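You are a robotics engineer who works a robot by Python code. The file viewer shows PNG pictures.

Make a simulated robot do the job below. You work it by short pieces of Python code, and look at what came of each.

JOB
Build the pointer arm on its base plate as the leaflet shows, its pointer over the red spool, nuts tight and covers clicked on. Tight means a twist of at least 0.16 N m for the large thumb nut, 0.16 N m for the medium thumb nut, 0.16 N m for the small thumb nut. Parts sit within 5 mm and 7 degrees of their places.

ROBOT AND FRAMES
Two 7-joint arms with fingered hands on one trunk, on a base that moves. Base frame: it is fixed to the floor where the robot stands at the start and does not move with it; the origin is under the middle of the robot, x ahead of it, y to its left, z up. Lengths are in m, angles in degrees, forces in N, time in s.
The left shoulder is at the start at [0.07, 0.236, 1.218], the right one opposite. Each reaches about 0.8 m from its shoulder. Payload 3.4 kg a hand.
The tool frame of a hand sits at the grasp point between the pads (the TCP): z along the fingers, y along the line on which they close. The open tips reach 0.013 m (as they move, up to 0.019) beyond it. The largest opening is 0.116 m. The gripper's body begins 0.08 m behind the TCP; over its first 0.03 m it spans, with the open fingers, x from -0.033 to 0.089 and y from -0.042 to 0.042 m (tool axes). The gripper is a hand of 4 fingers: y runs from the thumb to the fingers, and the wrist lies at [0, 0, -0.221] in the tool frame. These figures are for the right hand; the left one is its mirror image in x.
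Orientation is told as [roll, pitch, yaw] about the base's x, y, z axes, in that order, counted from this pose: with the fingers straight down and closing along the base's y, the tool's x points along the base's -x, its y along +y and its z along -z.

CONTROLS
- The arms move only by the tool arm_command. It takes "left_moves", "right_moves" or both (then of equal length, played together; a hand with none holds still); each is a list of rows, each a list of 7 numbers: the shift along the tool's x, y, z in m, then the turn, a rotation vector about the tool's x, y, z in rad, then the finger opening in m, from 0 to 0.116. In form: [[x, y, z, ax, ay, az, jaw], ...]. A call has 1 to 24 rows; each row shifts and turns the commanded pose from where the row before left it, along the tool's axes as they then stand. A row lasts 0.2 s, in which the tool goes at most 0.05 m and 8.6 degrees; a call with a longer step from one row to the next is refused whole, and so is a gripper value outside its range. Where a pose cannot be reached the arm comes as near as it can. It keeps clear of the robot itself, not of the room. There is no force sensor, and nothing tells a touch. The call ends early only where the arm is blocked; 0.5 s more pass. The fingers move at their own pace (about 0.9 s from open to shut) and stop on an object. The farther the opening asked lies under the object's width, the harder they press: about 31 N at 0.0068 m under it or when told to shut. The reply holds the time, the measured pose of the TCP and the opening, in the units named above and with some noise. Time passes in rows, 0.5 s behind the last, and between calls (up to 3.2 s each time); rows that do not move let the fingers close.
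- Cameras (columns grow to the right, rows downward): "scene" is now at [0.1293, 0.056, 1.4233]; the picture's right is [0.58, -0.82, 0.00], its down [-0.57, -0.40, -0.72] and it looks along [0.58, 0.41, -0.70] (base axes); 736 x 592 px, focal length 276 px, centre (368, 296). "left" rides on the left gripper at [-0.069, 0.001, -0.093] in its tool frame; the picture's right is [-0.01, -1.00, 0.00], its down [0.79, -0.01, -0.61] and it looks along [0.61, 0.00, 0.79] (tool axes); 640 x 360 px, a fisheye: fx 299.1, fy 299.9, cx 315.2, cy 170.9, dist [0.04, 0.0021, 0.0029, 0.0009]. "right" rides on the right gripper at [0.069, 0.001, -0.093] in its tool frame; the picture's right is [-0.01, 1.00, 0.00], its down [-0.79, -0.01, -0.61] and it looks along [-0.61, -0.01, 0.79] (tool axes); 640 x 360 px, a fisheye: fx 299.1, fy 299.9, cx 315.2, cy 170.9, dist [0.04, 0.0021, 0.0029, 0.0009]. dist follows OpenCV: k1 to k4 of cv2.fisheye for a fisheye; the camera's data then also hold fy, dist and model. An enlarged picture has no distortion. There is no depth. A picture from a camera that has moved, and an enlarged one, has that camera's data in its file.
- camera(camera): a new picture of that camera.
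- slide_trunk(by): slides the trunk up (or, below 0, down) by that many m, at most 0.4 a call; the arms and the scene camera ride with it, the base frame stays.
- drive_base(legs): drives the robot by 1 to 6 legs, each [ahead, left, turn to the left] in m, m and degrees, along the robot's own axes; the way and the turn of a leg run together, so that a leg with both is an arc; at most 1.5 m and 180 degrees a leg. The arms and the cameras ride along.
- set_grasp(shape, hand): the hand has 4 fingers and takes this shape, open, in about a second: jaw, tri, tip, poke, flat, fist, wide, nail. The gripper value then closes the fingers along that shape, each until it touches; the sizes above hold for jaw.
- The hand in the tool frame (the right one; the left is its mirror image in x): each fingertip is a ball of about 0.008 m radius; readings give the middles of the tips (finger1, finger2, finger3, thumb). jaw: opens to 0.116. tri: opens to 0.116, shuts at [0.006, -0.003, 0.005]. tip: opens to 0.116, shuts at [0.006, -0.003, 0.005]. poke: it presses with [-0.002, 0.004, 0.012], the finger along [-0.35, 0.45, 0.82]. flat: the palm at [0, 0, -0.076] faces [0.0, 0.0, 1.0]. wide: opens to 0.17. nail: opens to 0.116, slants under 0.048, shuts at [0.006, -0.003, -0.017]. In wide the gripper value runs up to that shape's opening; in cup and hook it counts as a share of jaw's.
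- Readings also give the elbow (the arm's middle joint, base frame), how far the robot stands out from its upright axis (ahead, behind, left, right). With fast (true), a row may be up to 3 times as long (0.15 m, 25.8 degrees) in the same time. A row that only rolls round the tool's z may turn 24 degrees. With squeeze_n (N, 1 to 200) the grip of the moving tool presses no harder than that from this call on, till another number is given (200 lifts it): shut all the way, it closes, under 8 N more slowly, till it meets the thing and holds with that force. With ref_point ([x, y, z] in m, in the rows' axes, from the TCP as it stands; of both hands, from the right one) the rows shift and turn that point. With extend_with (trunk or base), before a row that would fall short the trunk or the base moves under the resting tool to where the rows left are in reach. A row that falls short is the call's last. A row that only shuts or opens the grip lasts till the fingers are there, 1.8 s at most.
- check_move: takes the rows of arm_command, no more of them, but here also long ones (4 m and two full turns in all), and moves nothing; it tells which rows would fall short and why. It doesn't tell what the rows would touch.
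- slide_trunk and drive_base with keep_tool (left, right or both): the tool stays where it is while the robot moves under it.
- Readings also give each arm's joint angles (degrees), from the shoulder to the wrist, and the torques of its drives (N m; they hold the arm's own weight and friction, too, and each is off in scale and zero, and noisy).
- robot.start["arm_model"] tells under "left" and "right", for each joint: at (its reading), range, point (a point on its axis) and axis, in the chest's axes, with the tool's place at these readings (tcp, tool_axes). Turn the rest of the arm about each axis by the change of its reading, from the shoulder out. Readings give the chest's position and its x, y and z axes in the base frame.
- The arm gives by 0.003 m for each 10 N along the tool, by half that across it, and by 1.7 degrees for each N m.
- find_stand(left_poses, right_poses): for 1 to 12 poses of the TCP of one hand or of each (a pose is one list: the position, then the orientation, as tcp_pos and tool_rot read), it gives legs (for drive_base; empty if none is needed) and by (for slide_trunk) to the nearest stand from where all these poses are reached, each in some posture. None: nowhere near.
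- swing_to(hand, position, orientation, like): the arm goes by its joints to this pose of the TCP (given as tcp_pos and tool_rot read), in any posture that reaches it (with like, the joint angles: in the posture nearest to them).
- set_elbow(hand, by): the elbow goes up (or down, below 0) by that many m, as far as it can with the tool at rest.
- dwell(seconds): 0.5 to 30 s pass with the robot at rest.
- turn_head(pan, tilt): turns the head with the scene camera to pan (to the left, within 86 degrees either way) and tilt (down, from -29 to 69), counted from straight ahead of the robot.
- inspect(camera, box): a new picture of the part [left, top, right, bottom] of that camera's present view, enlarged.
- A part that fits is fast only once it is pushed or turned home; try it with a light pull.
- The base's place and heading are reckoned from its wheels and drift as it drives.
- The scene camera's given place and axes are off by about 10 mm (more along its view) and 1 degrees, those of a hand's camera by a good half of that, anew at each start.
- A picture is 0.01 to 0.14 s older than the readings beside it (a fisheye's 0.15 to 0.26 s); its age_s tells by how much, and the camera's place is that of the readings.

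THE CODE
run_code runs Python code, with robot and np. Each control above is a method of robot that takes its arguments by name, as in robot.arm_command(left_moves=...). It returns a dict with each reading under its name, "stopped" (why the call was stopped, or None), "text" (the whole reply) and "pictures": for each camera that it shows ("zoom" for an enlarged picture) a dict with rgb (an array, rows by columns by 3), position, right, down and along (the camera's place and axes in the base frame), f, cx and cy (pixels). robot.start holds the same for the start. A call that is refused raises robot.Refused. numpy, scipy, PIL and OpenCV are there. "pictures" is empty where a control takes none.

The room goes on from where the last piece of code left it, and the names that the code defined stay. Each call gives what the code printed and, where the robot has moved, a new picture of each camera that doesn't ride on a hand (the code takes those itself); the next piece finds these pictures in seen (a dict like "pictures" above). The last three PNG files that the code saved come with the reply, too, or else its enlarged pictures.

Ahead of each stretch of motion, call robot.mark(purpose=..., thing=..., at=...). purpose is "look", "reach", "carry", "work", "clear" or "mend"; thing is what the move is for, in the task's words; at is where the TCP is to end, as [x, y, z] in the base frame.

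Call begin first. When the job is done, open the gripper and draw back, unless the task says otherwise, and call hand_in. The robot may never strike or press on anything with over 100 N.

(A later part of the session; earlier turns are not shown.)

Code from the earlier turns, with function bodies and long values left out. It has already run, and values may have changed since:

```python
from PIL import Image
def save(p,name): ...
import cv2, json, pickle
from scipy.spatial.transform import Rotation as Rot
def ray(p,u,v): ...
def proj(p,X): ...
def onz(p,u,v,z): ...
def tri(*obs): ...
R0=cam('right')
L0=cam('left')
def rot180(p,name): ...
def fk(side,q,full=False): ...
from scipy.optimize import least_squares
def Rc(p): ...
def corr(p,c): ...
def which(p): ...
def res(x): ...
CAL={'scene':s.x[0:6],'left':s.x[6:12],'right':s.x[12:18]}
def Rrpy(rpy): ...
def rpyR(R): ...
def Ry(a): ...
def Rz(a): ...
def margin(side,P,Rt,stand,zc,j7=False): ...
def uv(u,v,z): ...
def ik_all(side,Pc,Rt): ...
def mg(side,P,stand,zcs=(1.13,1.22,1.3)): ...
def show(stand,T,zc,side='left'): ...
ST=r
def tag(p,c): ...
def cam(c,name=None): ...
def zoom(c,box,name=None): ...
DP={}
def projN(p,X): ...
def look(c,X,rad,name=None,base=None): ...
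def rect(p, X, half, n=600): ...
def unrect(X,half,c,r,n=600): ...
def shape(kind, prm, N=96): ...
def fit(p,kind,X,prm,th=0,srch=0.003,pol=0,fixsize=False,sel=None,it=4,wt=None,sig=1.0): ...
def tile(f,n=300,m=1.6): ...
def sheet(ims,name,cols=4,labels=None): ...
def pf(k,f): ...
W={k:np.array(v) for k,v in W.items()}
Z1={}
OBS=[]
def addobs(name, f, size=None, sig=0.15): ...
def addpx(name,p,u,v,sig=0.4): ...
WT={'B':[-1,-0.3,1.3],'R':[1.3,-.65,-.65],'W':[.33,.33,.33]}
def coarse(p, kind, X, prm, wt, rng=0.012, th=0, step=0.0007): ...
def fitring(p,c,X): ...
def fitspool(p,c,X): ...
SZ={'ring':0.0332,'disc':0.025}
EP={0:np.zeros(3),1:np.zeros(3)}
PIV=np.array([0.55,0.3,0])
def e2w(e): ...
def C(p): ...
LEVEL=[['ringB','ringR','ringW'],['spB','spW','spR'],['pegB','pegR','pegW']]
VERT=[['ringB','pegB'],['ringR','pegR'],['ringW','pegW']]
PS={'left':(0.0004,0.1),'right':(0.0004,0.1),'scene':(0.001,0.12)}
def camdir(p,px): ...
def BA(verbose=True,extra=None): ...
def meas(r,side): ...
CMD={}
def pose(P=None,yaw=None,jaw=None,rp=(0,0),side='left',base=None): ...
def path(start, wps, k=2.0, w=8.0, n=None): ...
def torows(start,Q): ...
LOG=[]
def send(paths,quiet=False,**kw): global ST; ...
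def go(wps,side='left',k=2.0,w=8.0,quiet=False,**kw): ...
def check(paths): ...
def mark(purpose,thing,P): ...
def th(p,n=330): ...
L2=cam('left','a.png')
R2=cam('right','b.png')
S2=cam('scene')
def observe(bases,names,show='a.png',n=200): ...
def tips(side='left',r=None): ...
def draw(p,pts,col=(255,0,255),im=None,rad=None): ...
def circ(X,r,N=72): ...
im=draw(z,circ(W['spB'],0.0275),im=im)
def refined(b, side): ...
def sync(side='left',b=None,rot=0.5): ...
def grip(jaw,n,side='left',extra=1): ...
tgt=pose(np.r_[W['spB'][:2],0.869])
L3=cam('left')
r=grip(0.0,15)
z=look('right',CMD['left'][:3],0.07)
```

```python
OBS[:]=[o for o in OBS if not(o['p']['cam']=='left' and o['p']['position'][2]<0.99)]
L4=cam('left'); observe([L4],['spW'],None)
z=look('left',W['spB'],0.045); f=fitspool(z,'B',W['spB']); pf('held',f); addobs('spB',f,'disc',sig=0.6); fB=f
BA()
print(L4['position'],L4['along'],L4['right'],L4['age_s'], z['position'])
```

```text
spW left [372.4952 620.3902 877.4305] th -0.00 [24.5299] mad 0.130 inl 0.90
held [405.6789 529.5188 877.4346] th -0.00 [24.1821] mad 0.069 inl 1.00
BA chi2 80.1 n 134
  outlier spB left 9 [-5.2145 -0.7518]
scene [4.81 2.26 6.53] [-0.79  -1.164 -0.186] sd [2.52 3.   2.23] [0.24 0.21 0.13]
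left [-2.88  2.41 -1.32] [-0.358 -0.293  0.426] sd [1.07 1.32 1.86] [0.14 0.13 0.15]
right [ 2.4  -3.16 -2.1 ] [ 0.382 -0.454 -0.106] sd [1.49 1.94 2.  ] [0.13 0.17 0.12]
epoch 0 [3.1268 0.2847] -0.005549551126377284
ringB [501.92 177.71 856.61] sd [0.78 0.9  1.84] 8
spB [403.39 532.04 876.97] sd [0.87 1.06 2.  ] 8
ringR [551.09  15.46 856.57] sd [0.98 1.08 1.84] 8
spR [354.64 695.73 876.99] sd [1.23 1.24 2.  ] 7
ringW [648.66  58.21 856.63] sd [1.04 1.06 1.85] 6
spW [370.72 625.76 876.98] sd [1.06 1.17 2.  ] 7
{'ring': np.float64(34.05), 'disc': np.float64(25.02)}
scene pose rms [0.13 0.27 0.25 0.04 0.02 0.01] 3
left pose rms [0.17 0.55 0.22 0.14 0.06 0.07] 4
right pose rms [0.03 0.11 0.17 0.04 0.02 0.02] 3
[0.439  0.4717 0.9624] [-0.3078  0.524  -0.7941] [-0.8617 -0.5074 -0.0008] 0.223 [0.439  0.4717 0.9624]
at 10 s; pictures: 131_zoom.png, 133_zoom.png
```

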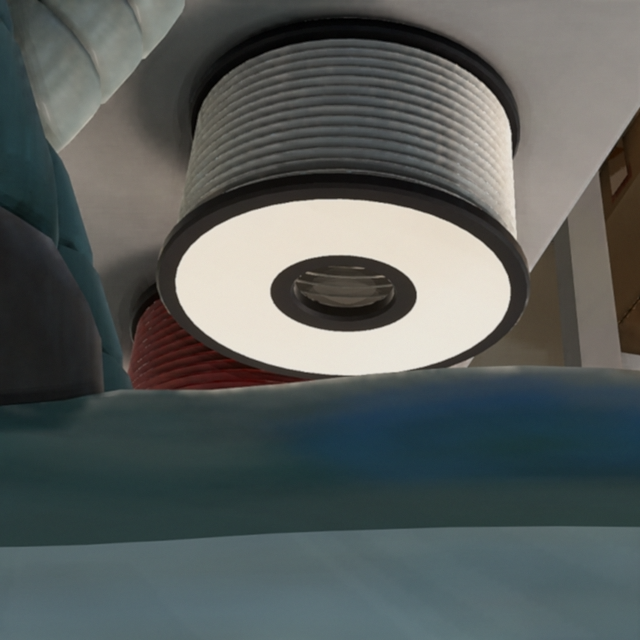

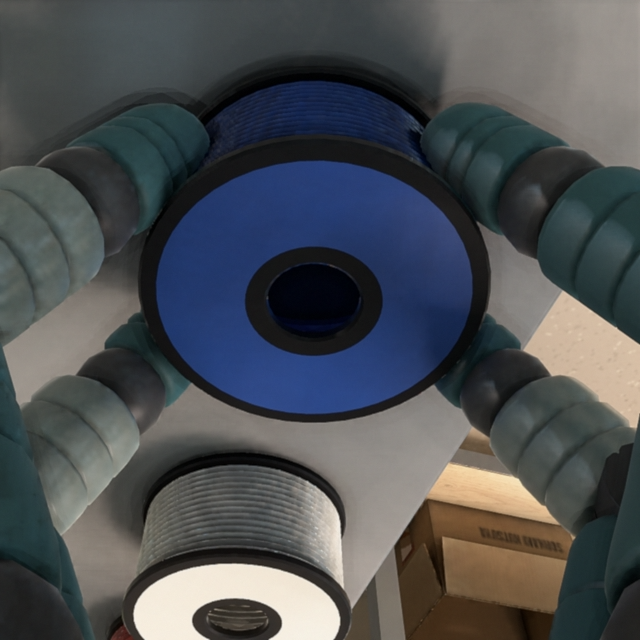

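```python
def two(p,k,X,ro,ri):
    w=np.array(WT[k]); fo=fit(p,'circle',X,[ro],srch=0.002,wt=-w); fi=fit(p,'circle',fo['X'],[ri],srch=0.0015,wt=w); return fo,fi
zW=look('left',W['spW'],0.045)
for nm,p,k,X in (('B near',fB['p'],'B',fB['X']),('W near',zW,'W',np.array([.3725,.6204,.87743])),('B L1',Z1['spB','left'],'B',W['spB']),('W L1',Z1['spW','left'],'W',W['spW']),('B S1',Z1['spB','scene'],'B',W['spB']),('W S1',Z1['spW','scene'],'W',W['spW']),('R S1',Z1['spR','scene'],'R',W['spR'])):
    X=coarse(p,'circle',X,[0.0246],-np.array(WT[k]))
    fo,fi=two(p,k,X,0.0246,0.0107); print(nm,fo['X']*1000,fi['X']*1000,fo['prm']*1000,fi['prm']*1000,fo['prm']/fi['prm'],round(fo['mad'],3),round(fi['mad'],3),p['f'])
for nm,p,k in (('B',Z1['pegB','left'],'B'),('R',Z1['pegR','right'],'R'),('W',Z1['pegW','right'],'W'),('W',Z1['pegW','scene'],'W')):
    fo,fi=two(p,k,W['ring'+k],0.034,0.030); print(nm,fo['X']*1000,fi['X']*1000,fo['prm']*1000,fi['prm']*1000,fo['prm']/fi['prm'],round(fo['mad'],3),round(fi['mad'],3),p['f'])
for o in OBS:
    if o['n'].startswith('sp') and o['p']['cam']=='left':
        q=C(o['p']); print(o['n'],np.round(q['position'],3),'r',round(o['ratio']*(q['position'][2]-W[o['n']][2])*1000,2),(onz(q,*o['px'],W[o['n']][2])-W[o['n']])*1000, DP[o['p']['pid']]*[1e3,1e3,1e3,57.3,57.3,57.3])
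```

```text
B near [404.7161 532.1344 877.4346] [404.7802 532.1377 877.4346] [24.6593] [10.7518] [2.2935] 0.063 0.031 707.4
W near [371.1495 624.8795 877.43  ] [371.1607 624.8494 877.43  ] [24.9997] [10.8973] [2.2941] 0.131 0.047 1149.7
B L1 [403.3967 532.0082 876.9667] [403.4247 532.0111 876.9667] [24.9491] [10.8982] [2.2893] 0.062 0.033 2387.5
W L1 [370.7773 625.7753 876.9774] [370.7859 625.7665 876.9774] [24.9582] [10.9046] [2.2888] 0.057 0.04 2387.5
B S1 [403.2318 531.9032 876.9667] [403.2468 531.9077 876.9667] [24.9284] [10.8984] [2.2873] 0.034 0.026 4089.4
W S1 [370.7436 625.8115 876.9774] [370.7518 625.8097 876.9774] [24.9396] [10.9102] [2.2859] 0.045 0.036 4089.4
R S1 [354.7394 695.758  876.9891] [354.7396 695.7667 876.9891] [24.9457] [10.9045] [2.2877] 0.035 0.032 4089.4
B [501.7921 177.7967 856.6111] [501.7797 177.8226 856.6111] [33.9926] [30.0799] [1.1301] 0.11 0.103 1935.8
R [551.0787  15.5795 856.5729] [551.0756  15.5864 856.5729] [33.8327] [29.9694] [1.1289] 0.032 0.035 2387.5
W [648.524   58.2357 856.6281] [648.52    58.2444 856.6281] [33.8547] [29.928] [1.1312] 0.041 0.033 2387.5
W [648.7889  58.2307 856.6281] [648.7855  58.2238 856.6281] [33.9671] [30.0066] [1.132] 0.04 0.044 3407.8
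spB [0.598 0.47  1.301] r 24.8 [ 0.0155 -0.0357  0.    ] [-0.0458  0.3668 -0.326  -0.1197  0.0328 -0.0995]
spB [0.478 0.429 1.302] r 25.07 [-0.1249 -0.038   0.    ] [ 0.0226 -0.0436  0.1829 -0.0312 -0.0219  0.0323]
spR [0.598 0.47  1.301] r 24.82 [ 0.1493 -0.1356  0.    ] [-0.0458  0.3668 -0.326  -0.1197  0.0328 -0.0995]
spR [0.478 0.429 1.302] r 25.07 [0.0905 0.118  0.    ] [ 0.0226 -0.0436  0.1829 -0.0312 -0.0219  0.0323]
spW [0.598 0.47  1.301] r 24.79 [ 0.0498 -0.0022  0.    ] [-0.0458  0.3668 -0.326  -0.1197  0.0328 -0.0995]
spW [0.478 0.429 1.302] r 25.02 [-0.0488  0.1263  0.    ] [ 0.0226 -0.0436  0.1829 -0.0312 -0.0219  0.0323]
spB [0.44  0.471 1.035] r 24.94 [-0.0159  0.0067  0.    ] [ 0.2403 -0.8734  0.2113  0.2312  0.0642  0.016 ]
spW [0.44  0.471 1.035] r 25.12 [0.0617 0.0394 0.    ] [ 0.2403 -0.8734  0.2113  0.2312  0.0642  0.016 ]
spR [0.44  0.471 1.035] r 25.25 [-0.0966  0.103   0.    ] [ 0.2403 -0.8734  0.2113  0.2312  0.0642  0.016 ]
spW [0.441 0.475 0.965] r 25.14 [-0.0382 -0.052   0.    ] [-0.2483  0.5762 -0.0824 -0.1045 -0.0949  0.08  ]
spB [0.441 0.475 0.965] r 24.79 [1.1206 0.399  0.    ] [-0.2483  0.5762 -0.0824 -0.1045 -0.0949  0.08  ]
at 10 s; pictures: 135_zoom.png
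```

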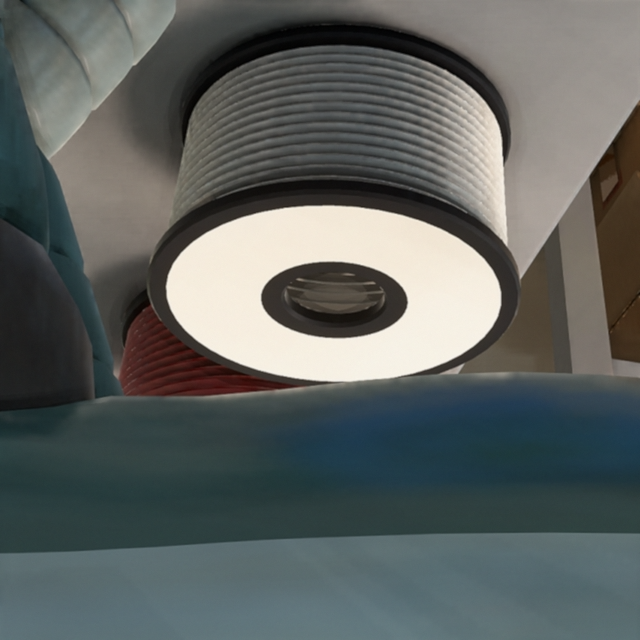

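```python
def planefit(f,fs=1.0,asp=1.0):
    q=C(f['p']); E=f['edge']; d=np.c_[(E[:,0]-q['cx'])/q['f']/fs,(E[:,1]-q['cy'])/q['f']/fs/asp,np.ones(len(E))]@np.array([q['right'],q['down'],q['along']])
    o=q['position']; rt=q['right']*[1,1,0]; rt/=np.linalg.norm(rt); fw=np.cross([0,0,1.],rt)
    def rs(x):
        n=np.array([0,0,1.])+x[3]*rt+x[4]*fw; n/=np.linalg.norm(n); c=np.r_[x[:2],f['X'][2]]
        P=o+d*(((c-o)@n)/(d@n))[:,None]; return (np.linalg.norm(P-c,axis=1)-x[2])*1000
    s=least_squares(rs,np.r_[f['X'][:2],f['prm'][0],0,0],loss='cauchy',f_scale=0.1)
    dc=(f['X']-o)@np.array([q['right'],q['down'],q['along']]).T
    return np.degrees(s.x[3:]),s.x[2]*1000,np.median(np.abs(s.fun)),dc[:2]/dc[2]
for nm,p,k,X,r0 in (('B near',fB['p'],'B',fB['X'],.0246),('W near',zW,'W',W['spW'],.025),('B L1',Z1['spB','left'],'B',W['spB'],.025),('W L1',Z1['spW','left'],'W',W['spW'],.025),('rB L1',Z1['pegB','left'],'B',W['ringB'],.034),('rR L1',Z1['pegR','left'],'R',W['ringR'],.034),('B S1',Z1['spB','scene'],'B',W['spB'],.025),('R S1',Z1['spR','scene'],'R',W['spR'],.025),('rR S1',Z1['pegR','scene'],'R',W['ringR'],.034),('rR R1',Z1['pegR','right'],'R',W['ringR'],.034),('rW R1',Z1['pegW','right'],'W',W['ringW'],.034)):
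    X=coarse(p,'circle',X,[r0],-np.array(WT[k])); f=fit(p,'circle',X,[r0],srch=0.002,wt=-np.array(WT[k])); print(nm,planefit(f))
```

```text
B near (array([-0.55  ,  0.1707]), np.float64(24.62984913691035), np.float64(0.02088046490197025), array([ 0.0255, -0.0034]))
W near (array([-0.0411,  0.526 ]), np.float64(24.90984643847148), np.float64(0.02932178637502815), array([-0.0833,  0.4467]))
B L1 (array([-0.1655,  0.8421]), np.float64(24.873474994844823), np.float64(0.023698032913067185), array([-0.1405, -0.2394]))
W L1 (array([-0.095,  0.688]), np.float64(24.887455452994732), np.float64(0.03685317097475334), array([-0.3329, -0.1751]))
rB L1 (array([-0.2498,  0.7508]), np.float64(33.88105998507367), np.float64(0.04072660470421166), array([ 0.7087, -0.4845]))
rR L1 (array([-0.2275,  0.7822]), np.float64(33.90762383579403), np.float64(0.04949380463208086), array([ 1.1908, -0.6246]))
B S1 (array([ 0.0463, -0.1293]), np.float64(24.905026915735164), np.float64(0.03242391235530953), array([-0.3979,  0.1793]))
R S1 (array([ 0.099 , -0.0094]), np.float64(24.9264220765852), np.float64(0.03113602932991455), array([-0.6057,  0.111 ]))
rR S1 (array([ 0.0744, -0.2364]), np.float64(33.878572788868134), np.float64(0.04038985917727972), array([0.4634, 0.4899]))
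rR R1 (array([ 0.0243, -0.0321]), np.float64(33.833918746560414), np.float64(0.033340126712105844), array([-0.1961, -0.4735]))
rW R1 (array([ 0.1329, -0.0634]), np.float64(33.85963093419991), np.float64(0.04003601485309469), array([-0.0851, -0.2611]))
at 10 s; pictures: none, as the robot has not moved
```

```python
def addobs(name,f,size=None,sig=0.15,tilt=True):
    p=f['p']; q=C(p); depth=abs(q['position'][2]-f['X'][2])
    OBS[:]=[o for o in OBS if not (o['n']==name and o['p']['pid']==p['pid'])]
    o=dict(n=name,p=p,px=np.array(f['px']),sig=sig,size=size,ratio=f['prm'][0]/depth,E=None)
    if size and tilt and f['inl']>0.6 and len(f['prm'])==1 and size in ('ring','disc','collar','sleeveR'):
        E=f['edge']; P=np.array([onz(q,*e,f['X'][2]) for e in E]); rr=np.linalg.norm(P-f['X'],axis=1)-f['prm'][0]
        E=E[np.abs(rr)<0.0004]; o['E']=np.array([camdir(p,e) for e in E])
    OBS.append(o)
FS={'scene':np.zeros(2),'left':np.zeros(2),'right':np.zeros(2)}
def BA(verbose=True,extra=None,fsig=1e-5):
    cnt={}
    for o in OBS: cnt[o['n']]=cnt.get(o['n'],0)+1
    names=[n for n in cnt]; pids=list(dict.fromkeys(o['p']['pid'] for o in OBS)); eps=[e for e in EP if e!=1]; szs=list(dict.fromkeys(o['size'] for o in OBS if o['size']))
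    cams=['scene','left','right']; i0=24; i1=i0+6*len(pids); i2=i1+3*len(eps); i3=i2+3*len(names)
    x0=np.r_[np.concatenate([CAL[c] for c in cams]),np.zeros(6),np.concatenate([DP.get(k,np.zeros(6)) for k in pids]),np.concatenate([EP[e] for e in eps]),np.concatenate([W[n] for n in names]),[SZ[s] for s in szs]]
    ci=np.array([cams.index(o['p']['cam']) for o in OBS]); pi=np.array([pids.index(o['p']['pid']) for o in OBS]); ni=np.array([names.index(o['n']) for o in OBS])
    ei=np.array([eps.index(o['p']['ep']) if o['p']['ep']!=1 else len(eps) for o in OBS]); si=np.array([szs.index(o['size']) if o['size'] else -1 for o in OBS])
    RN=np.array([Rc(o['p']) for o in OBS]); PN=np.array([o['p']['position'] for o in OBS]); D=np.array([camdir(o['p'],o['px']) for o in OBS]); sg=np.array([o['sig'] for o in OBS])/300
    hasE=np.array([o.get('E') is not None for o in OBS]); 
    ED=np.vstack([o['E'] for o in OBS if o.get('E') is not None]); eo=np.concatenate([[k]*len(o['E']) for k,o in enumerate(OBS) if o.get('E') is not None])
    E1=np.cross(D,[0,1,0.]); E1/=np.linalg.norm(E1,axis=1)[:,None]; E2=np.cross(D,E1); ra=np.array([o['ratio'] or 0 for o in OBS]); ms=(si>=0)&~hasE
    psg=np.array([[PS[k[0]][0]]*3+[np.radians(PS[k[0]][1])]*3 for k in pids]); csg=np.array([[0.007*s]*3+[np.radians(0.7)*s]*3 for s in (1,.55,.55)])
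    W0=x0[i2:i3].copy()
    def rs(x,parts=False):
        c=x[:18].reshape(3,6); fs=np.c_[1+x[18:24].reshape(3,2),np.ones(3)]; dp=x[i0:i1].reshape(-1,6); ep=np.vstack([x[i1:i2].reshape(-1,3),np.zeros(3)]); X=x[i2:i3].reshape(-1,3); s=x[i3:]
        cc=c[ci]+dp[pi]; P=PN+np.einsum('nij,nj->ni',RN,cc[:,:3]); R=RN@Rot.from_rotvec(cc[:,3:]).as_matrix()
        e=ep[ei]; Re=Rot.from_rotvec(np.c_[np.zeros((len(e),2)),e[:,2]]).as_matrix()
        P=np.einsum('nij,nj->ni',Re,P-PIV)+PIV+np.c_[e[:,:2],np.zeros(len(e))]; R=Re@R
        d=np.einsum('nji,nj->ni',R,X[ni]-P); L=np.linalg.norm(d,axis=1); d=d*fs[ci]; d/=np.linalg.norm(d,axis=1)[:,None]
        r1=np.c_[(d*E1).sum(1)/sg,(d*E2).sum(1)/sg]
        r2=(ra[ms]/fs[ci[ms],0]*np.abs(P[ms,2]-X[ni[ms],2])-s[si[ms]])/(L[ms]*sg[ms]*1.2+0.00003)
        w=np.einsum('nij,nj->ni',R[eo],ED/fs[ci[eo]]); Xc=X[ni[eo]]; Q=P[eo]+w*((Xc[:,2]-P[eo,2])/w[:,2])[:,None]-Xc; rr=np.linalg.norm(Q,axis=1)
        st_=np.sqrt(1+(((Q*w).sum(1)/rr)/w[:,2])**2)
        r4=(rr-s[si[eo]])/st_/(L[eo]*sg[eo]*2+0.00008)
        if parts: return r1,r2,r4
        Xd=dict(zip(names,X)); r3=[]
        for g in LEVEL:
            g=[n for n in g if n in Xd]; r3+=[(Xd[n][2]-Xd[g[0]][2])/0.0001 for n in g[1:]]
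        for g in VERT:
            g=[n for n in g if n in Xd]
            for n in g[1:]: r3+=list((Xd[n][:2]-Xd[g[0]][:2])/0.00005)
        if extra: r3+=list(extra(Xd,dict(zip(szs,s)),c))
        return np.r_[r1[~hasE].ravel(),r2,r4,r3,(c/csg).ravel(),x[18:24]/fsig,(dp/psg).ravel(),(ep[:-1]/[.01,.01,.015]).ravel(),(x[i2:i3]-W0)/0.03]
    x=x0.copy()
    for it in range(5):
        r=rs(x)
        if it in (0,2):
            J=np.empty((len(r),len(x)))
            for j in range(len(x)):
                y=x.copy(); y[j]+=1e-6; J[:,j]=(rs(y)-r)/1e-6
        w=np.ones(len(r)); n1=2*(~hasE).sum()+ms.sum()+len(eo)
        if it>1: w[:n1]=1/np.sqrt(1+(r[:n1]/2.5)**2)
        H=(J*w[:,None]).T@(J*w[:,None]); x=x-np.linalg.solve(H,(J*w[:,None]).T@(r*w))
    sd=np.sqrt(np.diag(np.linalg.inv(H)))
    for k,c in enumerate(cams): CAL[c]=x[6*k:6*k+6].copy()
    for k,p in enumerate(pids): DP[p]=x[i0+6*k:i0+6*k+6].copy()
    for k,e in enumerate(eps): EP[e]=x[i1+3*k:i1+3*k+3].copy()
    for k,n in enumerate(names): W[n]=x[i2+3*k:i2+3*k+3].copy()
    for k,n in enumerate(szs): SZ[n]=x[i3+k]
    r1,r2,r4=rs(x,True); print('BA chi2 %.1f (edges %.1f of %d)'%((rs(x)**2).sum(),(r4**2).sum(),len(r4)))
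    for o,a in zip(OBS,r1):
        if np.abs(a).max()>3: print('  outlier',o['n'],o['p']['cam'],pids.index(o['p']['pid']),a)
    if verbose:
        for k,c in enumerate(cams): print(c,np.round(CAL[c][:3]*1000,2),np.round(np.degrees(CAL[c][3:]),3),'sd',np.round(sd[6*k:6*k+3]*1000,2),np.round(np.degrees(sd[6*k+3:6*k+6]),2))
        if fsig>1e-4: print('f scale %',x[18:24]*100,sd[18:24]*100)
        for e in eps: print('epoch',e,EP[e][:2]*1000,round(np.degrees(EP[e][2]),3))
        for k,n in enumerate(names):
            if verbose is True or n in verbose: print(n,np.round(W[n]*1000,2),'sd',np.round(sd[i2+3*k:i2+3*k+3]*1000,2),cnt[n])
        print({n:round(float(SZ[n])*1000,2) for n in szs})
        for c in cams:
            a=np.array([DP[p] for p in pids if p[0]==c]); print(c,'pose rms',np.round(np.sqrt((a**2).mean(0))*[1e3,1e3,1e3,57.3,57.3,57.3],2),len(a))
for (k,c),p in Z1.items():
    if k[:2]=='sp': addobs(k,fitspool(p,k[-1],W[k]),'disc')
    if k[:3]=='peg': addobs('ring'+k[-1],fitring(p,k[-1],W['ring'+k[-1]]),'ring')
addobs('spW',fitspool(zW,'W',W['spW']),'disc')
OBS[:]=[o for o in OBS if not(o['n']=='spB' and o['p']['pid']==fB['p']['pid'])]
W['heldB']=fB['X'].copy(); addobs('heldB',fitspool(fB['p'],'B',W['spB']),'disc',tilt=False)
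import time; t0=time.time(); BA(fsig=0.005); print(time.time()-t0); BA()
```

```text
BA chi2 83.7 (edges 23.9 of 1325)
scene [4.07 3.2  5.46] [-0.76  -1.124 -0.179] sd [1.93 2.87 2.63] [0.2  0.16 0.12]
left [-2.99  2.96 -0.75] [-0.213 -0.332  0.391] sd [0.86 1.22 1.86] [0.12 0.11 0.13]
right [ 3.01 -3.75 -3.59] [ 0.343 -0.519 -0.121] sd [1.34 1.99 1.89] [0.13 0.14 0.11]
f scale % [ 0.0834  0.2314 -0.0333  0.2546  0.106   0.1385] [0.2569 0.3966 0.2848 0.3386 0.2958 0.3261]
epoch 0 [3.0861 0.2581] -0.025
ringB [501.6  177.83 855.83] sd [0.71 0.9  1.8 ] 8
spB [403.07 532.75 875.87] sd [0.7  1.02 1.85] 7
ringR [550.8   15.24 855.78] sd [0.95 1.05 1.8 ] 8
spR [354.47 696.82 875.88] sd [1.01 1.28 1.85] 7
ringW [648.63  58.01 855.86] sd [0.98 0.97 1.8 ] 6
spW [370.5  626.7  875.89] sd [0.87 1.15 1.85] 7
heldB [404.25 533.5  876.15] sd [0.76 1.03 1.89] 1
{'ring': 33.97, 'disc': 25.01}
scene pose rms [0.16 0.29 0.26 0.04 0.03 0.01] 3
left pose rms [0.3  0.73 0.3  0.1  0.04 0.06] 4
right pose rms [0.05 0.16 0.28 0.05 0.02 0.02] 3
0.22124266624450684
BA chi2 86.3 (edges 24.7 of 1325)
scene [3.16 2.31 6.65] [-0.82  -1.065 -0.15 ] sd [1.79 2.18 1.95] [0.15 0.15 0.11]
left [-3.43  3.33 -0.32] [-0.133 -0.363  0.456] sd [0.73 1.09 1.75] [0.1  0.11 0.11]
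right [ 3.48 -3.99 -3.02] [ 0.331 -0.558 -0.084] sd [1.25 1.8  1.63] [0.11 0.13 0.1 ]
epoch 0 [2.8707 0.4537] -0.033
ringB [501.55 178.36 855.42] sd [0.69 0.81 1.72] 8
spB [403.38 533.24 875.67] sd [0.65 0.84 1.79] 7
ringR [550.61  15.67 855.36] sd [0.91 0.95 1.71] 8
spR [354.97 697.23 875.69] sd [0.93 0.99 1.8 ] 7
ringW [648.54  58.35 855.44] sd [0.94 0.91 1.72] 6
spW [370.91 627.16 875.69] sd [0.8  0.91 1.8 ] 7
heldB [404.61 533.86 876.04] sd [0.7  0.82 1.85] 1
{'ring': 33.99, 'disc': 25.0}
scene pose rms [0.13 0.3  0.25 0.04 0.03 0.01] 3
left pose rms [0.28 0.68 0.33 0.11 0.05 0.06] 4
right pose rms [0.05 0.17 0.3  0.05 0.02 0.02] 3
at 10 s; pictures: none, as the robot has not moved
```

```python
import inspect as _i
def toolpos(X,b,side='left'):
    m=refined(b,side); return Rrpy(m[3:6]).T@(np.array(X)-m[:3])
hB=toolpos(W['heldB'],fB['p']); print('held in tool',hB*1000)
sync('left',fB['p'])
c=CMD['left']; hov=pose(np.r_[W['ringB'][:2],0.912]); hov[:2]-=(Rrpy(hov[3:6])@hB)[:2]
mark('carry','blue spool',hov)
go([(pose(c[:3]+[0,0,0.055]),0.03),(pose([0.455,0.30,0.93]),0.045),(hov,0.04)])
```

```text
held in tool [-0.0084  0.562  -6.5562]
t 13.4 left at [501.9 174.4 910.3] [  0.1   0.1 -60. ] err [ 0.8 -3.7 -1.7] [0.1  0.1  0.05] open 35.0 q [  45   41  -58  121   60 -105   97] tq [8.84, 1.93, 4.92, 2.67, 0.0, 0.02, -0.12] chest z 1.2168
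at 13 s; pictures: scene
```

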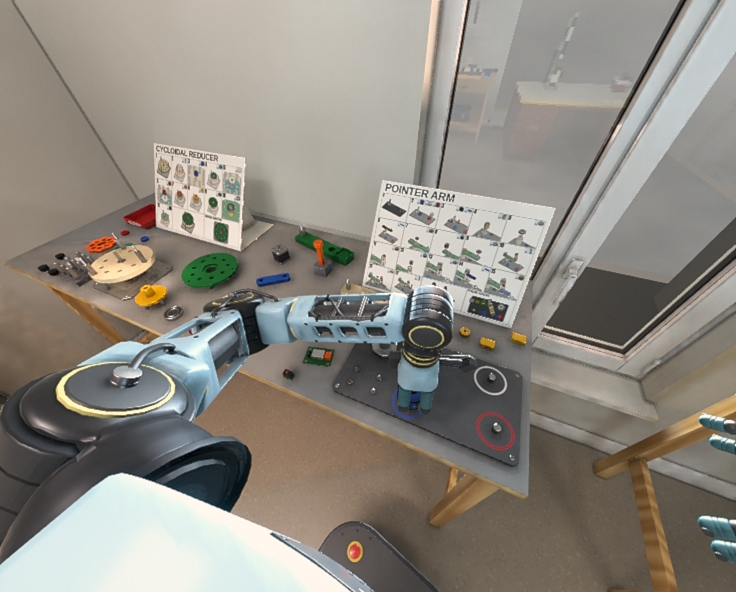

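```python
L5=cam('left'); R5=cam('right'); S5=cam('scene')
m=meas(ST,'left'); Xh=m[:3]+Rrpy(m[3:6])@hB
z=zoom('left',[215,20,425,230]); f1=fitspool(z,'B',Xh); pf('held',f1); print(Xh*1000)
f2=fit(z,'circle',W['ringB'],[SZ['ring']],srch=0.003,wt=-np.array(WT['B']),sel=lambda P,N:N@(C(z)['position']-W['ringB'])[:2]>0.015); pf('ring',f2); print(W['ringB']*1000)
im=draw(z,circ(f2['X'],f2['prm'][0])); im=draw(z,circ(f1['X'],f1['prm'][0]),im=im); Image.fromarray(im).save('a.png')
zr=look('right',W['ringB']+[0,0,0.035],0.06); im=draw(zr,circ(f1['X'],0.0275)); im=draw(zr,circ(W['ringB'],SZ['ring']),im=im);im=draw(zr,circ(f1['X']-[0,0,0.028],0.0275),im=im); Image.fromarray(im[::-1,::-1]).save('b.png')
print(L5['position'],ST['left_tcp_pos'])
```

```text
held [499.7301 175.6432 916.8571] th 0.00 [25.0837] mad 0.031 inl 1.00
[502.3867 174.6581 916.8571]
ring [501.0509 179.2476 855.4206] th -0.00 [33.9477] mad 0.030 inl 0.41
[501.5503 178.3573 855.4206]
[0.5347 0.1137 1.0045] [0.5019, 0.1744, 0.9103]
at 13 s; pictures: a.png, b.png
```

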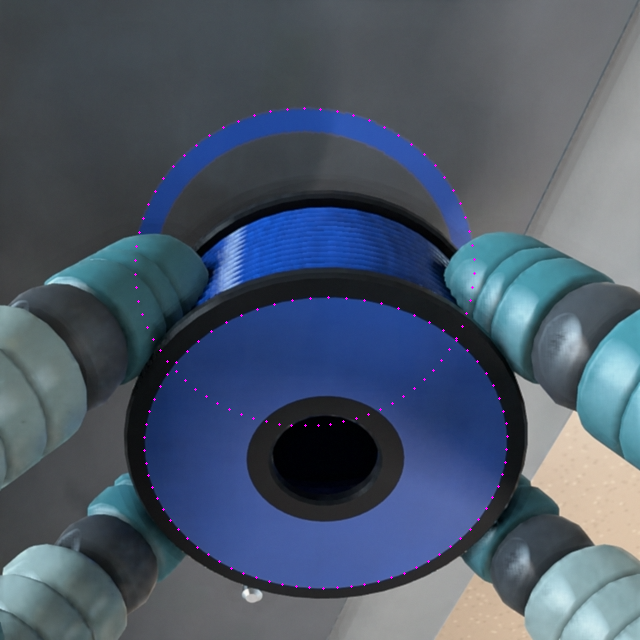

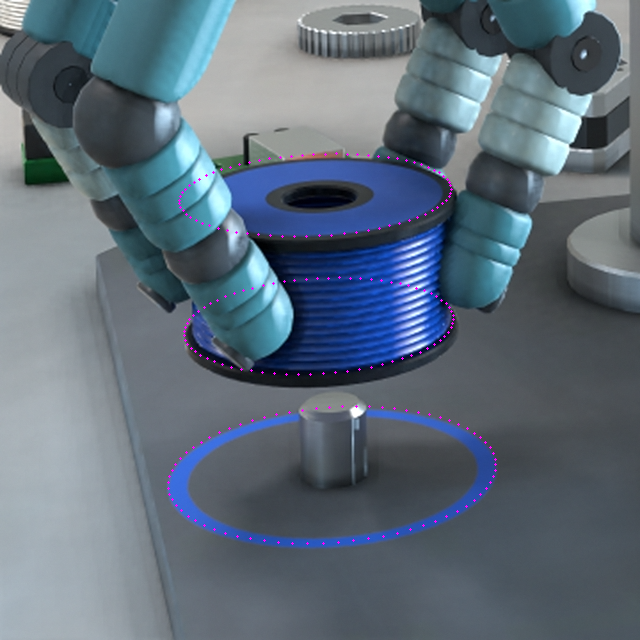

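```python
r=robot.camera(camera='left'); print(r.keys())
for side,pairs in (('left',[(L0,robot.start)]),('right',[(R0,robot.start)])):
    for p,rr in pairs:
        Rt=Rrpy(rr[side+'_tool_rot']); print(side,Rt.T@(p['position']-rr[side+'_tcp_pos'])*1000,(Rt.T@Rc(p)).T)
for p,i in ((L2,0),(L4,3),(L5,4)):
    m=[l for l in LOG if l[0]=='left'][min(i,3) if i==4 else (i if i==0 else 2)][2]; Rt=Rrpy(m[3:6]); print(Rt.T@(p['position']-m[:3])*1000,(Rt.T@Rc(p)).T)
print(robot.check_move(left_moves=[[0,0,0,0,0,0,0.0]]))
```

```text
dict_keys(['stopped', 'text', 'taken', 'pictures'])
left [-69.863   -0.1784 -93.0782] [[-0.0115 -0.9999  0.    ]
 [ 0.7938 -0.0091 -0.6081]
 [ 0.6081 -0.007   0.7938]]
right [ 69.661    0.6391 -92.1798] [[-0.0091  1.      0.    ]
 [-0.7947 -0.0072 -0.607 ]
 [-0.607  -0.0056  0.7947]]
[-68.9638   1.2285 -94.4154] [[-0.0091 -1.      0.0018]
 [ 0.795  -0.0083 -0.6065]
 [ 0.6065 -0.0041  0.7951]]
[-70.5508  -0.0395 -93.4002] [[-0.0086 -1.     -0.0009]
 [ 0.7941 -0.0062 -0.6078]
 [ 0.6077 -0.006   0.7941]]
[-68.8032  -1.7797 -94.3235] [[-0.0073 -1.     -0.0019]
 [ 0.7944 -0.0047 -0.6073]
 [ 0.6073 -0.0059  0.7944]]
{'stopped': None, 'text': 'every row is in reach\nleft fingertips at the last pose, as now bent (base frame): [[0.532, 0.172, 0.907], [0.514, 0.205, 0.907], [0.471, 0.181, 0.907], [0.49, 0.148, 0.907]]', 'every row is in reach': '', 'left fingertips at the last pose, as now bent (base frame)': [[0.532, 0.172, 0.907], [0.514, 0.205, 0.907], [0.471, 0.181, 0.907], [0.49, 0.148, 0.907]], 'pictures': {}}
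at 13 s; pictures: scene
```

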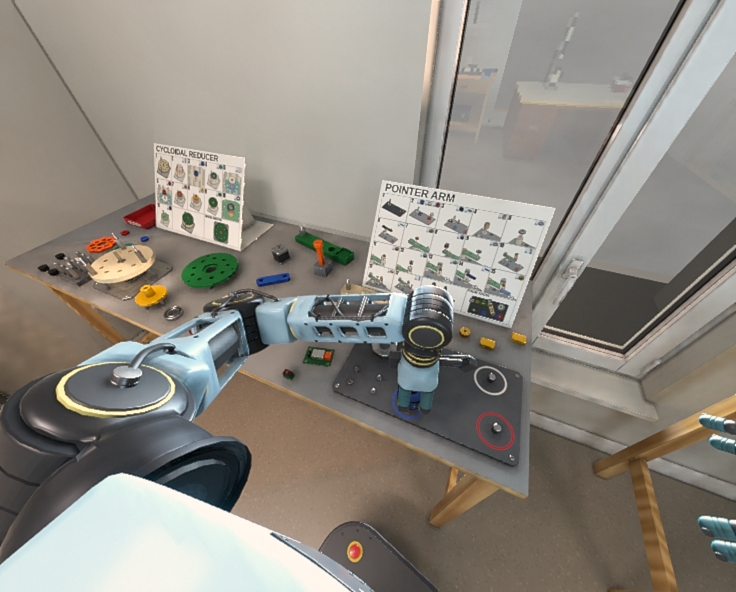

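```python
MNT={'left':(np.array([-0.0692,0.0005,-0.0933]),np.array([[-0.009,-1,0],[0.7943,-0.0071,-0.6075],[0.6075,-0.0056,0.7943]]).T),
     'right':(np.array([0.0692,0.0005,-0.0933]),np.array([[-0.009,1,0],[-0.7943,-0.0071,-0.6075],[-0.6075,-0.0056,0.7943]]).T)}
def tcp(b):
    side=b['cam']; q=corr(b,DP.get(b['pid'],np.zeros(6))); Re,t=e2w(EP[b['ep']])
    u_,s_,vt=np.linalg.svd(MNT[side][1]); R=Re@Rc(q)@(u_@vt).T; P=Re@q['position']+t-R@MNT[side][0]
    a=rpyR(R); a[2]+=360*np.round((CMD[side][5]-a[2])/360); return np.r_[P,a,CMD[side][6]]
def sync(side='left',b=None,rot=1.0):
    m=tcp(b if b is not None else cam(side)); CMD[side][:3]=m[:3]; CMD[side][3:6]+=rot*(m[3:6]-CMD[side][3:6]); return m
def toolpos(X,b): m=tcp(b); return Rrpy(m[3:6]).T@(np.array(X)-m[:3])
for o in OBS:
    if o.get('E') is not None: o['sig']=0.06
_addobs=addobs
def addobs(name,f,size=None,sig=0.15,tilt=True):
    _addobs(name,f,size,sig,tilt)
    if OBS[-1]['E'] is not None: OBS[-1]['sig']=min(sig,0.06) if sig<=0.15 else sig
f2['inl']=1; addobs('ringB',f2,'ring')
W['h1']=f1['X'].copy(); addobs('h1',f1,'disc',tilt=False)
f3=fitspool(zr,'B',f1['X']); pf('held obs',f3); addobs('h1',f3,'disc',tilt=False)
observe([R5],['ringB','ringR','ringW'],None); observe([S5],['ringR','ringW','spR','spW'],None)
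BA()
print(tcp(z),toolpos(W['h1'],z)*1000, toolpos(W['heldB'],fB['p'])*1000)
def side_h(p,X,r,zs,name,flip=True):
    im=p['rgb'].copy()
    for z_,c in zip(zs,[(255,0,0),(0,255,0),(255,255,0),(255,0,255)]): im=draw(p,circ(np.r_[X[:2],z_],r,48),c,im)
    Image.fromarray(im[::-1,::-1] if flip else im).save(name)
zr2_=look('right',W['ringB']+[0,0,0.025],0.035)
im=draw(zr2_,circ(W['h1']-[0,0,0.030],0.0275)); im=draw(zr2_,circ(W['ringB']+[0,0,0.015],0.0055,24),(0,255,0),im);im=draw(zr2_,circ(W['ringB'],0.007,24),(0,255,0),im); Image.fromarray(im[::-1,::-1]).save('a.png')
```

```text
held obs [500.4253 173.2849 916.8571] th -0.00 [25.011] mad 0.116 inl 0.61
ringB right [501.6636 176.6148 855.4206] th -0.00 [33.9474] mad 0.076 inl 0.84
ringR right [550.739   13.7958 855.3627] th -0.00 [33.9138] mad 0.050 inl 0.98
ringW right [648.2005  56.1349 855.444 ] th -0.00 [33.8529] mad 0.050 inl 0.94
ringR scene [549.9701  15.3477 855.3627] th -0.00 [33.9927] mad 0.035 inl 1.00
ringW scene [648.0066  58.0345 855.444 ] th -0.00 [34.032] mad 0.047 inl 1.00
spR scene REJ [347.3794 688.2267 875.6862] th -0.00 [25.2493] mad 0.277 inl 0.28
spW scene REJ [372.6027 624.4098 875.6907] th -0.00 [25.1542] mad 0.259 inl 0.27
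BA chi2 187.9 (edges 99.6 of 1833)
  outlier ringB left 10 [ 0.3595 -3.1525]
scene [2.36 2.54 9.86] [-0.925 -1.057 -0.114] sd [1.09 1.51 1.46] [0.1  0.1  0.08]
left [-3.98  2.7   2.18] [ 0.031 -0.419  0.484] sd [0.49 0.73 1.39] [0.07 0.08 0.08]
right [ 4.63 -5.04 -0.45] [ 0.431 -0.612 -0.094] sd [0.79 1.35 1.15] [0.07 0.08 0.07]
epoch 0 [2.8833 0.7942] -0.03
ringB [501.52 179.59 853.  ] sd [0.47 0.58 1.33] 10
spB [403.66 534.3  872.99] sd [0.52 0.57 1.36] 7
ringR [550.42  17.   852.99] sd [0.56 0.68 1.33] 10
spR [355.44 698.21 872.99] sd [0.66 0.67 1.37] 7
ringW [648.27  59.6  852.99] sd [0.6  0.65 1.33] 8
spW [371.3  628.21 873.02] sd [0.6  0.61 1.37] 7
heldB [404.95 534.79 873.89] sd [0.55 0.62 1.44] 1
h1 [500.29 175.81 914.75] sd [0.48 0.62 1.39] 2
{'ring': 33.95, 'disc': 24.95}
scene pose rms [0.11 0.26 0.37 0.03 0.02 0.01] 4
left pose rms [0.28 0.71 0.32 0.08 0.04 0.05] 5
right pose rms [0.14 0.29 0.37 0.07 0.05 0.05] 4
[  0.4998   0.1731   0.9111  -0.0187   0.0303 -60.092    0.    ] [ 2.0779  1.7386 -3.6249] [ 1.8162  1.8038 -4.2202]
at 13 s; pictures: a.png
```

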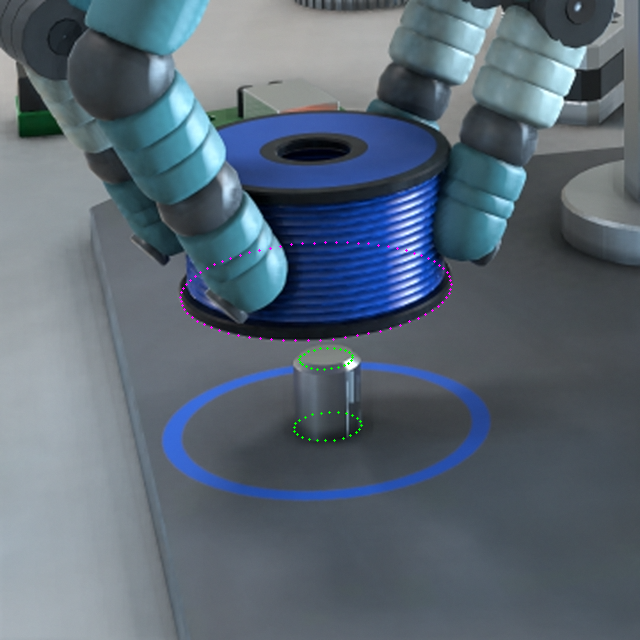

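```python
def showdp(c):
    for k in dict.fromkeys(o['p']['pid'] for o in OBS):
        if k[0]==c: print(k[:5],np.round(DP[k]*[1e3,1e3,1e3,57.3,57.3,57.3],2))
showdp('left'); showdp('right')
import copy
bak=copy.deepcopy((CAL,DP,EP,W,SZ))
BA(fsig=0.02); showdp('left')
CAL,DP,EP,W,SZ=copy.deepcopy(bak)
PS['left']=PS['right']=(0.0008,0.1); BA(); showdp('left'); print(toolpos(W['h1'],z)*1000, toolpos(W['heldB'],fB['p'])*1000)
```

```text
('left', 0, np.float64(0.4765), np.float64(0.4256), np.float64(1.3001)) [ 0.1  -0.21  0.47 -0.05 -0.02  0.03]
('left', 1, np.float64(0.4377), np.float64(0.469), np.float64(1.0336)) [ 0.35 -1.05  0.21  0.13  0.04  0.04]
('left', 1, np.float64(0.5995), np.float64(0.4674), np.float64(1.2978)) [-0.05  0.86 -0.49 -0.1   0.   -0.1 ]
('left', 1, np.float64(0.439), np.float64(0.4717), np.float64(0.9624)) [-0.51  0.75 -0.06 -0.03 -0.07  0.05]
('left', 1, np.float64(0.5347), np.float64(0.1137), np.float64(1.0045)) [ 0.07 -0.33 -0.11  0.06  0.02  0.01]
('right', 0, np.float64(0.3371), np.float64(0.0647), np.float64(1.3318)) [ 0.14  0.06  0.27 -0.08  0.01  0.05]
('right', 1, np.float64(0.5388), np.float64(-0.2946), np.float64(1.0705)) [-0.22 -0.5  -0.03  0.11 -0.08 -0.03]
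('right', 1, np.float64(0.4604), np.float64(0.106), np.float64(1.3311)) [ 0.    0.25 -0.59  0.    0.06  0.04]
('right', 1, np.float64(0.539), np.float64(-0.2962), np.float64(1.0701)) [ 0.12  0.13  0.34 -0.01 -0.03 -0.07]
BA chi2 178.6 (edges 96.8 of 1833)
  outlier ringB left 10 [ 0.3589 -3.0971]
scene [3.1  6.21 5.99] [-0.704 -1.096 -0.156] sd [1.17 3.09 3.16] [0.22 0.1  0.09]
left [-3.02  1.68  0.85] [-0.129 -0.384  0.412] sd [0.63 0.89 1.61] [0.1  0.08 0.09]
right [ 4.41 -4.94 -0.67] [ 0.463 -0.573 -0.136] sd [0.82 1.6  1.34] [0.08 0.09 0.07]
f scale % [0.5304 0.9723 0.4253 0.7785 0.1055 0.1016] [0.3775 0.7194 0.2523 0.3411 0.2129 0.2845]
epoch 0 [3.2285 0.489 ] -0.033
ringB [501.18 178.88 853.41] sd [0.49 0.66 1.43] 10
spB [403.08 532.97 873.16] sd [0.58 0.82 1.47] 7
ringR [550.19  16.56 853.4 ] sd [0.58 0.72 1.43] 10
spR [354.78 696.56 873.16] sd [0.74 1.03 1.47] 7
ringW [647.83  59.22 853.4 ] sd [0.63 0.68 1.43] 8
spW [370.67 626.7  873.2 ] sd [0.67 0.93 1.47] 7
heldB [404.36 533.56 873.96] sd [0.61 0.86 1.54] 1
h1 [500.07 174.76 915.08] sd [0.5  0.76 1.52] 2
{'ring': 33.9, 'disc': 24.91}
scene pose rms [0.13 0.22 0.4  0.03 0.03 0.01] 4
left pose rms [0.3  0.74 0.37 0.08 0.04 0.05] 5
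right pose rms [0.14 0.27 0.33 0.06 0.03 0.02] 4
('left', 0, np.float64(0.4765), np.float64(0.4256), np.float64(1.3001)) [ 0.09 -0.26  0.46 -0.02 -0.01  0.03]
('left', 1, np.float64(0.4377), np.float64(0.469), np.float64(1.0336)) [ 0.47 -1.18  0.05  0.13  0.05  0.05]
('left', 1, np.float64(0.5995), np.float64(0.4674), np.float64(1.2978)) [-0.01  0.72 -0.66 -0.09  0.02 -0.09]
('left', 1, np.float64(0.439), np.float64(0.4717), np.float64(0.9624)) [-0.44  0.85  0.18 -0.06 -0.05  0.05]
('left', 1, np.float64(0.5347), np.float64(0.1137), np.float64(1.0045)) [-0.15 -0.11 -0.03  0.03 -0.03 -0.01]
BA chi2 151.3 (edges 92.9 of 1833)
  outlier ringB left 10 [ 0.346  -3.2172]
scene [3.02 1.34 8.58] [-0.928 -1.111 -0.163] sd [1.28 1.71 1.78] [0.1  0.11 0.09]
left [-3.84  3.61  1.07] [ 0.032 -0.399  0.402] sd [0.7  0.99 1.74] [0.08 0.09 0.1 ]
right [ 3.71 -3.8  -1.07] [ 0.412 -0.521 -0.121] sd [1.04 1.66 1.44] [0.07 0.1  0.07]
epoch 0 [2.621  0.6714] -0.037
ringB [501.78 179.39 854.43] sd [0.66 0.76 1.66] 10
spB [403.42 534.2  874.42] sd [0.78 0.83 1.68] 7
ringR [550.9   16.77 854.42] sd [0.77 0.88 1.66] 10
spR [354.97 698.17 874.43] sd [0.97 1.   1.69] 7
ringW [648.74  59.52 854.42] sd [0.81 0.85 1.66] 8
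spW [370.92 628.15 874.45] sd [0.88 0.91 1.69] 7
heldB [404.83 534.73 875.42] sd [0.81 0.87 1.74] 1
h1 [500.53 175.55 916.2 ] sd [0.68 0.79 1.71] 2
{'ring': 33.97, 'disc': 24.96}
scene pose rms [0.09 0.24 0.36 0.03 0.02 0.01] 4
left pose rms [0.41 1.15 0.47 0.02 0.01 0.05] 5
right pose rms [0.3  0.58 0.67 0.04 0.05 0.04] 4
('left', 0, np.float64(0.4765), np.float64(0.4256), np.float64(1.3001)) [ 0.09 -0.2   0.57 -0.02 -0.01  0.04]
('left', 1, np.float64(0.4377), np.float64(0.469), np.float64(1.0336)) [ 0.59 -1.55  0.55 -0.   -0.    0.04]
('left', 1, np.float64(0.5995), np.float64(0.4674), np.float64(1.2978)) [-0.03  1.74 -0.54 -0.01 -0.   -0.09]
('left', 1, np.float64(0.439), np.float64(0.4717), np.float64(0.9624)) [-0.68  0.85 -0.14 -0.   -0.01  0.03]
('left', 1, np.float64(0.5347), np.float64(0.1137), np.float64(1.0045)) [-0.15 -0.68 -0.39  0.03  0.    0.01]
[ 2.1442  1.5577 -5.0356] [ 1.8539  1.626  -5.6728]
at 13 s; pictures: none, as the robot has not moved
```

```python
PS['left']=PS['right']=(0.0008,0.03); PS['scene']=(0.001,0.05); BA(False)
sync('left',z); d=W['ringB']+[0,0,0.030]-W['h1']; print(d*1000)
c=CMD['left'].copy(); end=pose(c[:3]+d); mark('carry','blue spool',end)
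go([(pose(c[:3]+[d[0],d[1],-0.008]),0.008),(end,0.008)])
```

```text
BA chi2 161.0 (edges 96.1 of 1833)
[  1.2578   3.8893 -31.7875]
t 14.9 left at [503.4 179.5 892.1] [  0.2  -0.5 -60. ] err [ 1.8  2.9 12.6] [ 0.2 -0.5  0.1] open 35.4 q [  43   42  -59  119   58 -101   94] tq [-1.56, 3.82, -3.57, -2.2, 0.07, 0.35, -0.12] chest z 1.2178
at 15 s; pictures: scene
```

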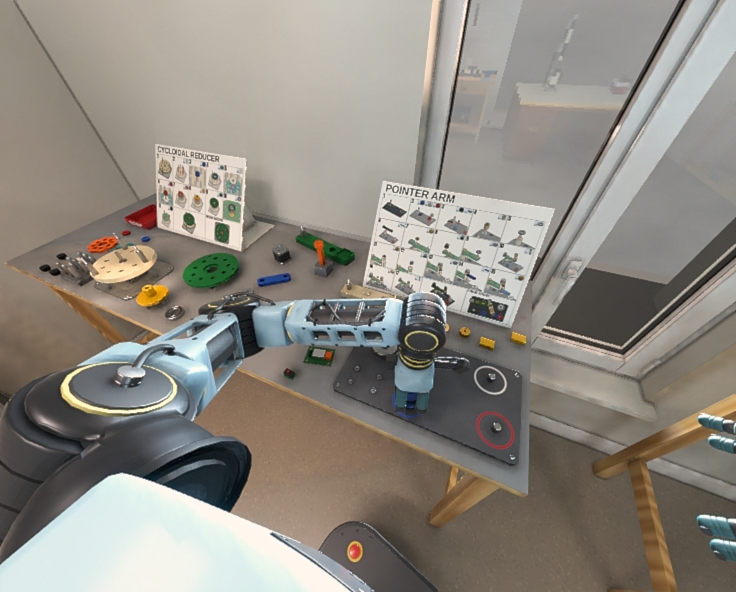

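```python
z=zoom('left',[195,40,445,260]); f1=fitspool(z,'B',W['ringB']+[0,0,0.03]); pf('held',f1); print(W['ringB']*1000, tcp(z)-CMD['left'])
zr=look('right',W['ringB']+[0,0,0.02],0.05); im=draw(zr,circ(W['ringB']+[0,0,0.03],0.0275)); im=draw(zr,circ(W['ringB'],SZ['ring']),im=im); Image.fromarray(im[::-1,::-1]).save('b.png'); save(z,'a.png')
```

```text
held [493.8318 190.6464 884.6359] th 0.00 [24.558] mad 0.167 inl 0.38
[501.4234 179.1482 854.6359] [ 0.0017  0.0039  0.0134  0.2621 -0.5502  0.1021  0.    ]
at 15 s; pictures: b.png, a.png
```

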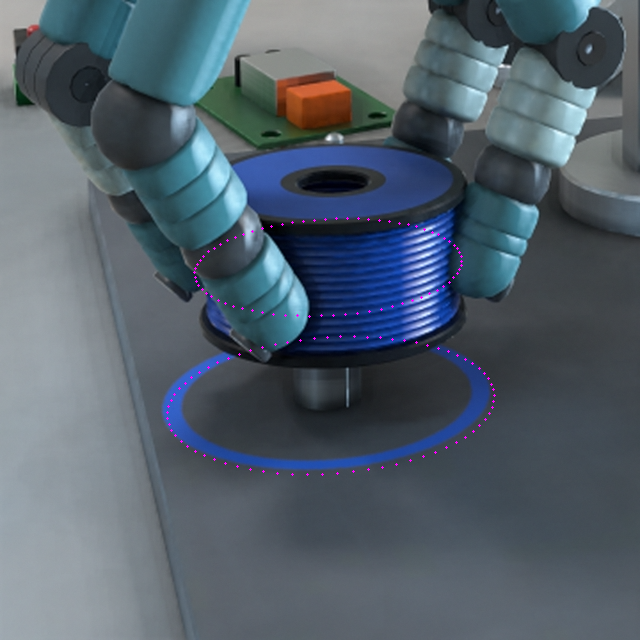

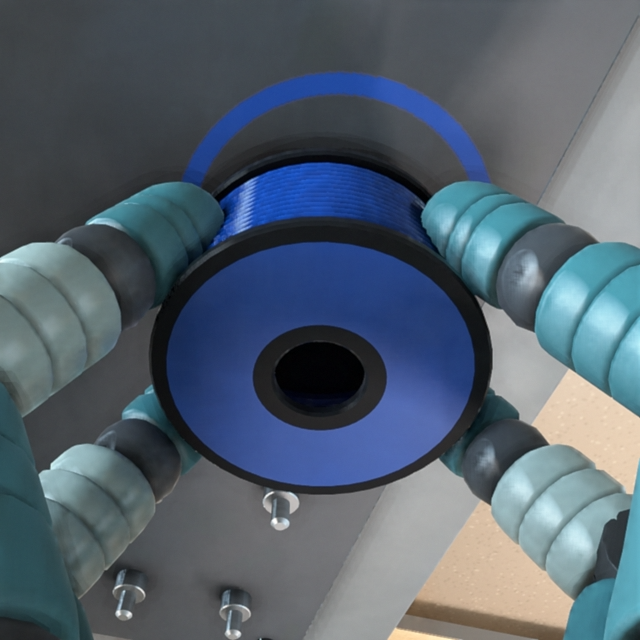

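```python
def bysize(f,r):
    q=C(f['p']); return q['position']+(f['X']-q['position'])*r/f['prm'][0]
def nearsel(p,X,m=0.015): return lambda P,N:N@(C(p)['position']-X)[:2]>m
m=tcp(z); Xh=m[:3]+Rrpy(m[3:6])@toolpos(W['h1'],[o for o in OBS if o['n']=='h1'][0]['p'])
f1=fitspool(z,'B',Xh); pf('held',f1); Xs=bysize(f1,SZ['disc']); print(Xs*1000,planefit(f1))
f2=fit(z,'circle',W['ringB'],[SZ['ring']],srch=0.004,wt=-np.array(WT['B']),sel=nearsel(z,W['ringB'],0.02),fixsize=True); pf('ring',f2)
print('spool-ring (left cam)',(Xs-f2['X'])*1000)
f3=fitspool(zr,'B',Xh); pf('held obs',f3); f4=fitring(zr,'B',W['ringB']); pf('ring obs',f4)
print(z['position'],[l[2][:3] for l in LOG[-2:]])
```

```text
held [503.1057 184.5024 897.9906] th 0.00 [25.1282] mad 0.176 inl 0.70
[503.3474 184.1062 898.605 ] (array([-1.0328, -1.2448]), np.float64(25.32160180377751), np.float64(0.023893946383100884), array([0.0195, 0.0039]))
ring [502.1027 179.3679 854.6359] th -0.00 [33.966] mad 0.058 inl 0.36
spool-ring (left cam) [ 1.2447  4.7383 43.9691]
held obs [503.4782 192.6591 897.9906] th 0.00 [23.4299] mad 0.229 inl 0.35
ring obs [500.2832 181.7109 854.6359] th -0.00 [34.1866] mad 0.090 inl 0.73
[0.5375 0.1214 0.9868] [array([0.5019, 0.1744, 0.9103]), array([0.5034, 0.1795, 0.8921])]
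at 15 s; pictures: none, as the robot has not moved
```

```python
print(ST['chest position'],ST['chest axes'])
c=CMD['left'].copy(); up=pose(c[:3]+[0,0,0.019]); mark('mend','blue spool',up)
r=go([(up,0.012)]); print(r['chest position'],r['chest axes'])
def dwell(t=0.5,side='left',quiet=False):
    global ST
    r=robot.dwell(seconds=t); ST=r; m=meas(r,side); e=m-CMD[side]
    if not quiet: print('dwell t',r['time'],'err',np.round(e[:3]*1000,1),np.round(e[3:6],2),'open %.1f'%(m[6]*1000),'tq',r[side+'_joint torques'],'chest',r['chest position'])
    return r
def relB(k,Xh,Xr):
    z=zoom('left',[195,30,445,250]); f1=fitspool(z,k,Xh); Xs=bysize(f1,SZ['disc'])
    f2=fit(z,'circle',Xr,[SZ['ring']],srch=0.004,wt=-np.array(WT[k]),sel=nearsel(z,Xr,0.02),fixsize=True)
    print('spool-ring',(Xs-f2['X'])*1000,'tilt',planefit(f1)[0],'ring seen-model',(f2['X']-Xr)*1000,'inl',f1['inl'],f2['inl'],'tcp-cmd',(tcp(z)-CMD['left'])[:6]*[1e3,1e3,1e3,1,1,1])
    return z,f1,f2,Xs
def heldworld(h): m=tcp(cam('left')); return m[:3]+Rrpy(m[3:6])@h
hB=np.array([0.002,0.0016,-0.005])
relB('B',heldworld(hB),W['ringB'])
dwell(0.5); z,f1,f2,Xs=relB('B',heldworld(hB),W['ringB']); save(z,'a.png')
```

```text
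[0.1201, 0.039, 1.2178] [[1.0, 0.0024, 0.0011], [-0.0024, 1.0, 0.0014], [-0.0011, -0.0014, 1.0]]
t 16.2 left at [503.1 180.8 898.3] [  0.1   0.1 -60.1] err [ 1.5  4.2 -0.2] [ 0.1  0.1 -0. ] open 34.7 q [  43   42  -59  120   59 -103   95] tq [9.89, 1.27, 4.69, 2.21, 0.02, -0.06, -0.07] chest z 1.2183
[0.1244, 0.0384, 1.2183] [[1.0, 0.0023, -0.002], [-0.0023, 1.0, 0.0007], [0.002, -0.0007, 1.0]]
spool-ring [ 1.16    5.5583 49.9349] tilt [-1.8668 -1.505 ] ring seen-model [-1.8716 -0.1976  0.    ] inl 0.4270833333333333 0.3333333333333333 tcp-cmd [-0.6813  4.0954  0.8377  0.0887  0.0016  0.0202]
dwell t 16.7 err [1.3 3.9 0.3] [ 0.1  0.1 -0. ] open 34.7 tq [9.68, 1.25, 4.64, 3.2, 0.04, -0.1, 0.0] chest [0.1247, 0.0384, 1.2184]
spool-ring [ 0.9264  5.6622 50.6186] tilt [-1.8648 -1.4505] ring seen-model [-1.5884 -0.662   0.    ] inl 0.4166666666666667 0.3854166666666667 tcp-cmd [-0.7348  3.8     1.3607  0.0748  0.0206  0.0379]
at 17 s; pictures: scene, a.png
```

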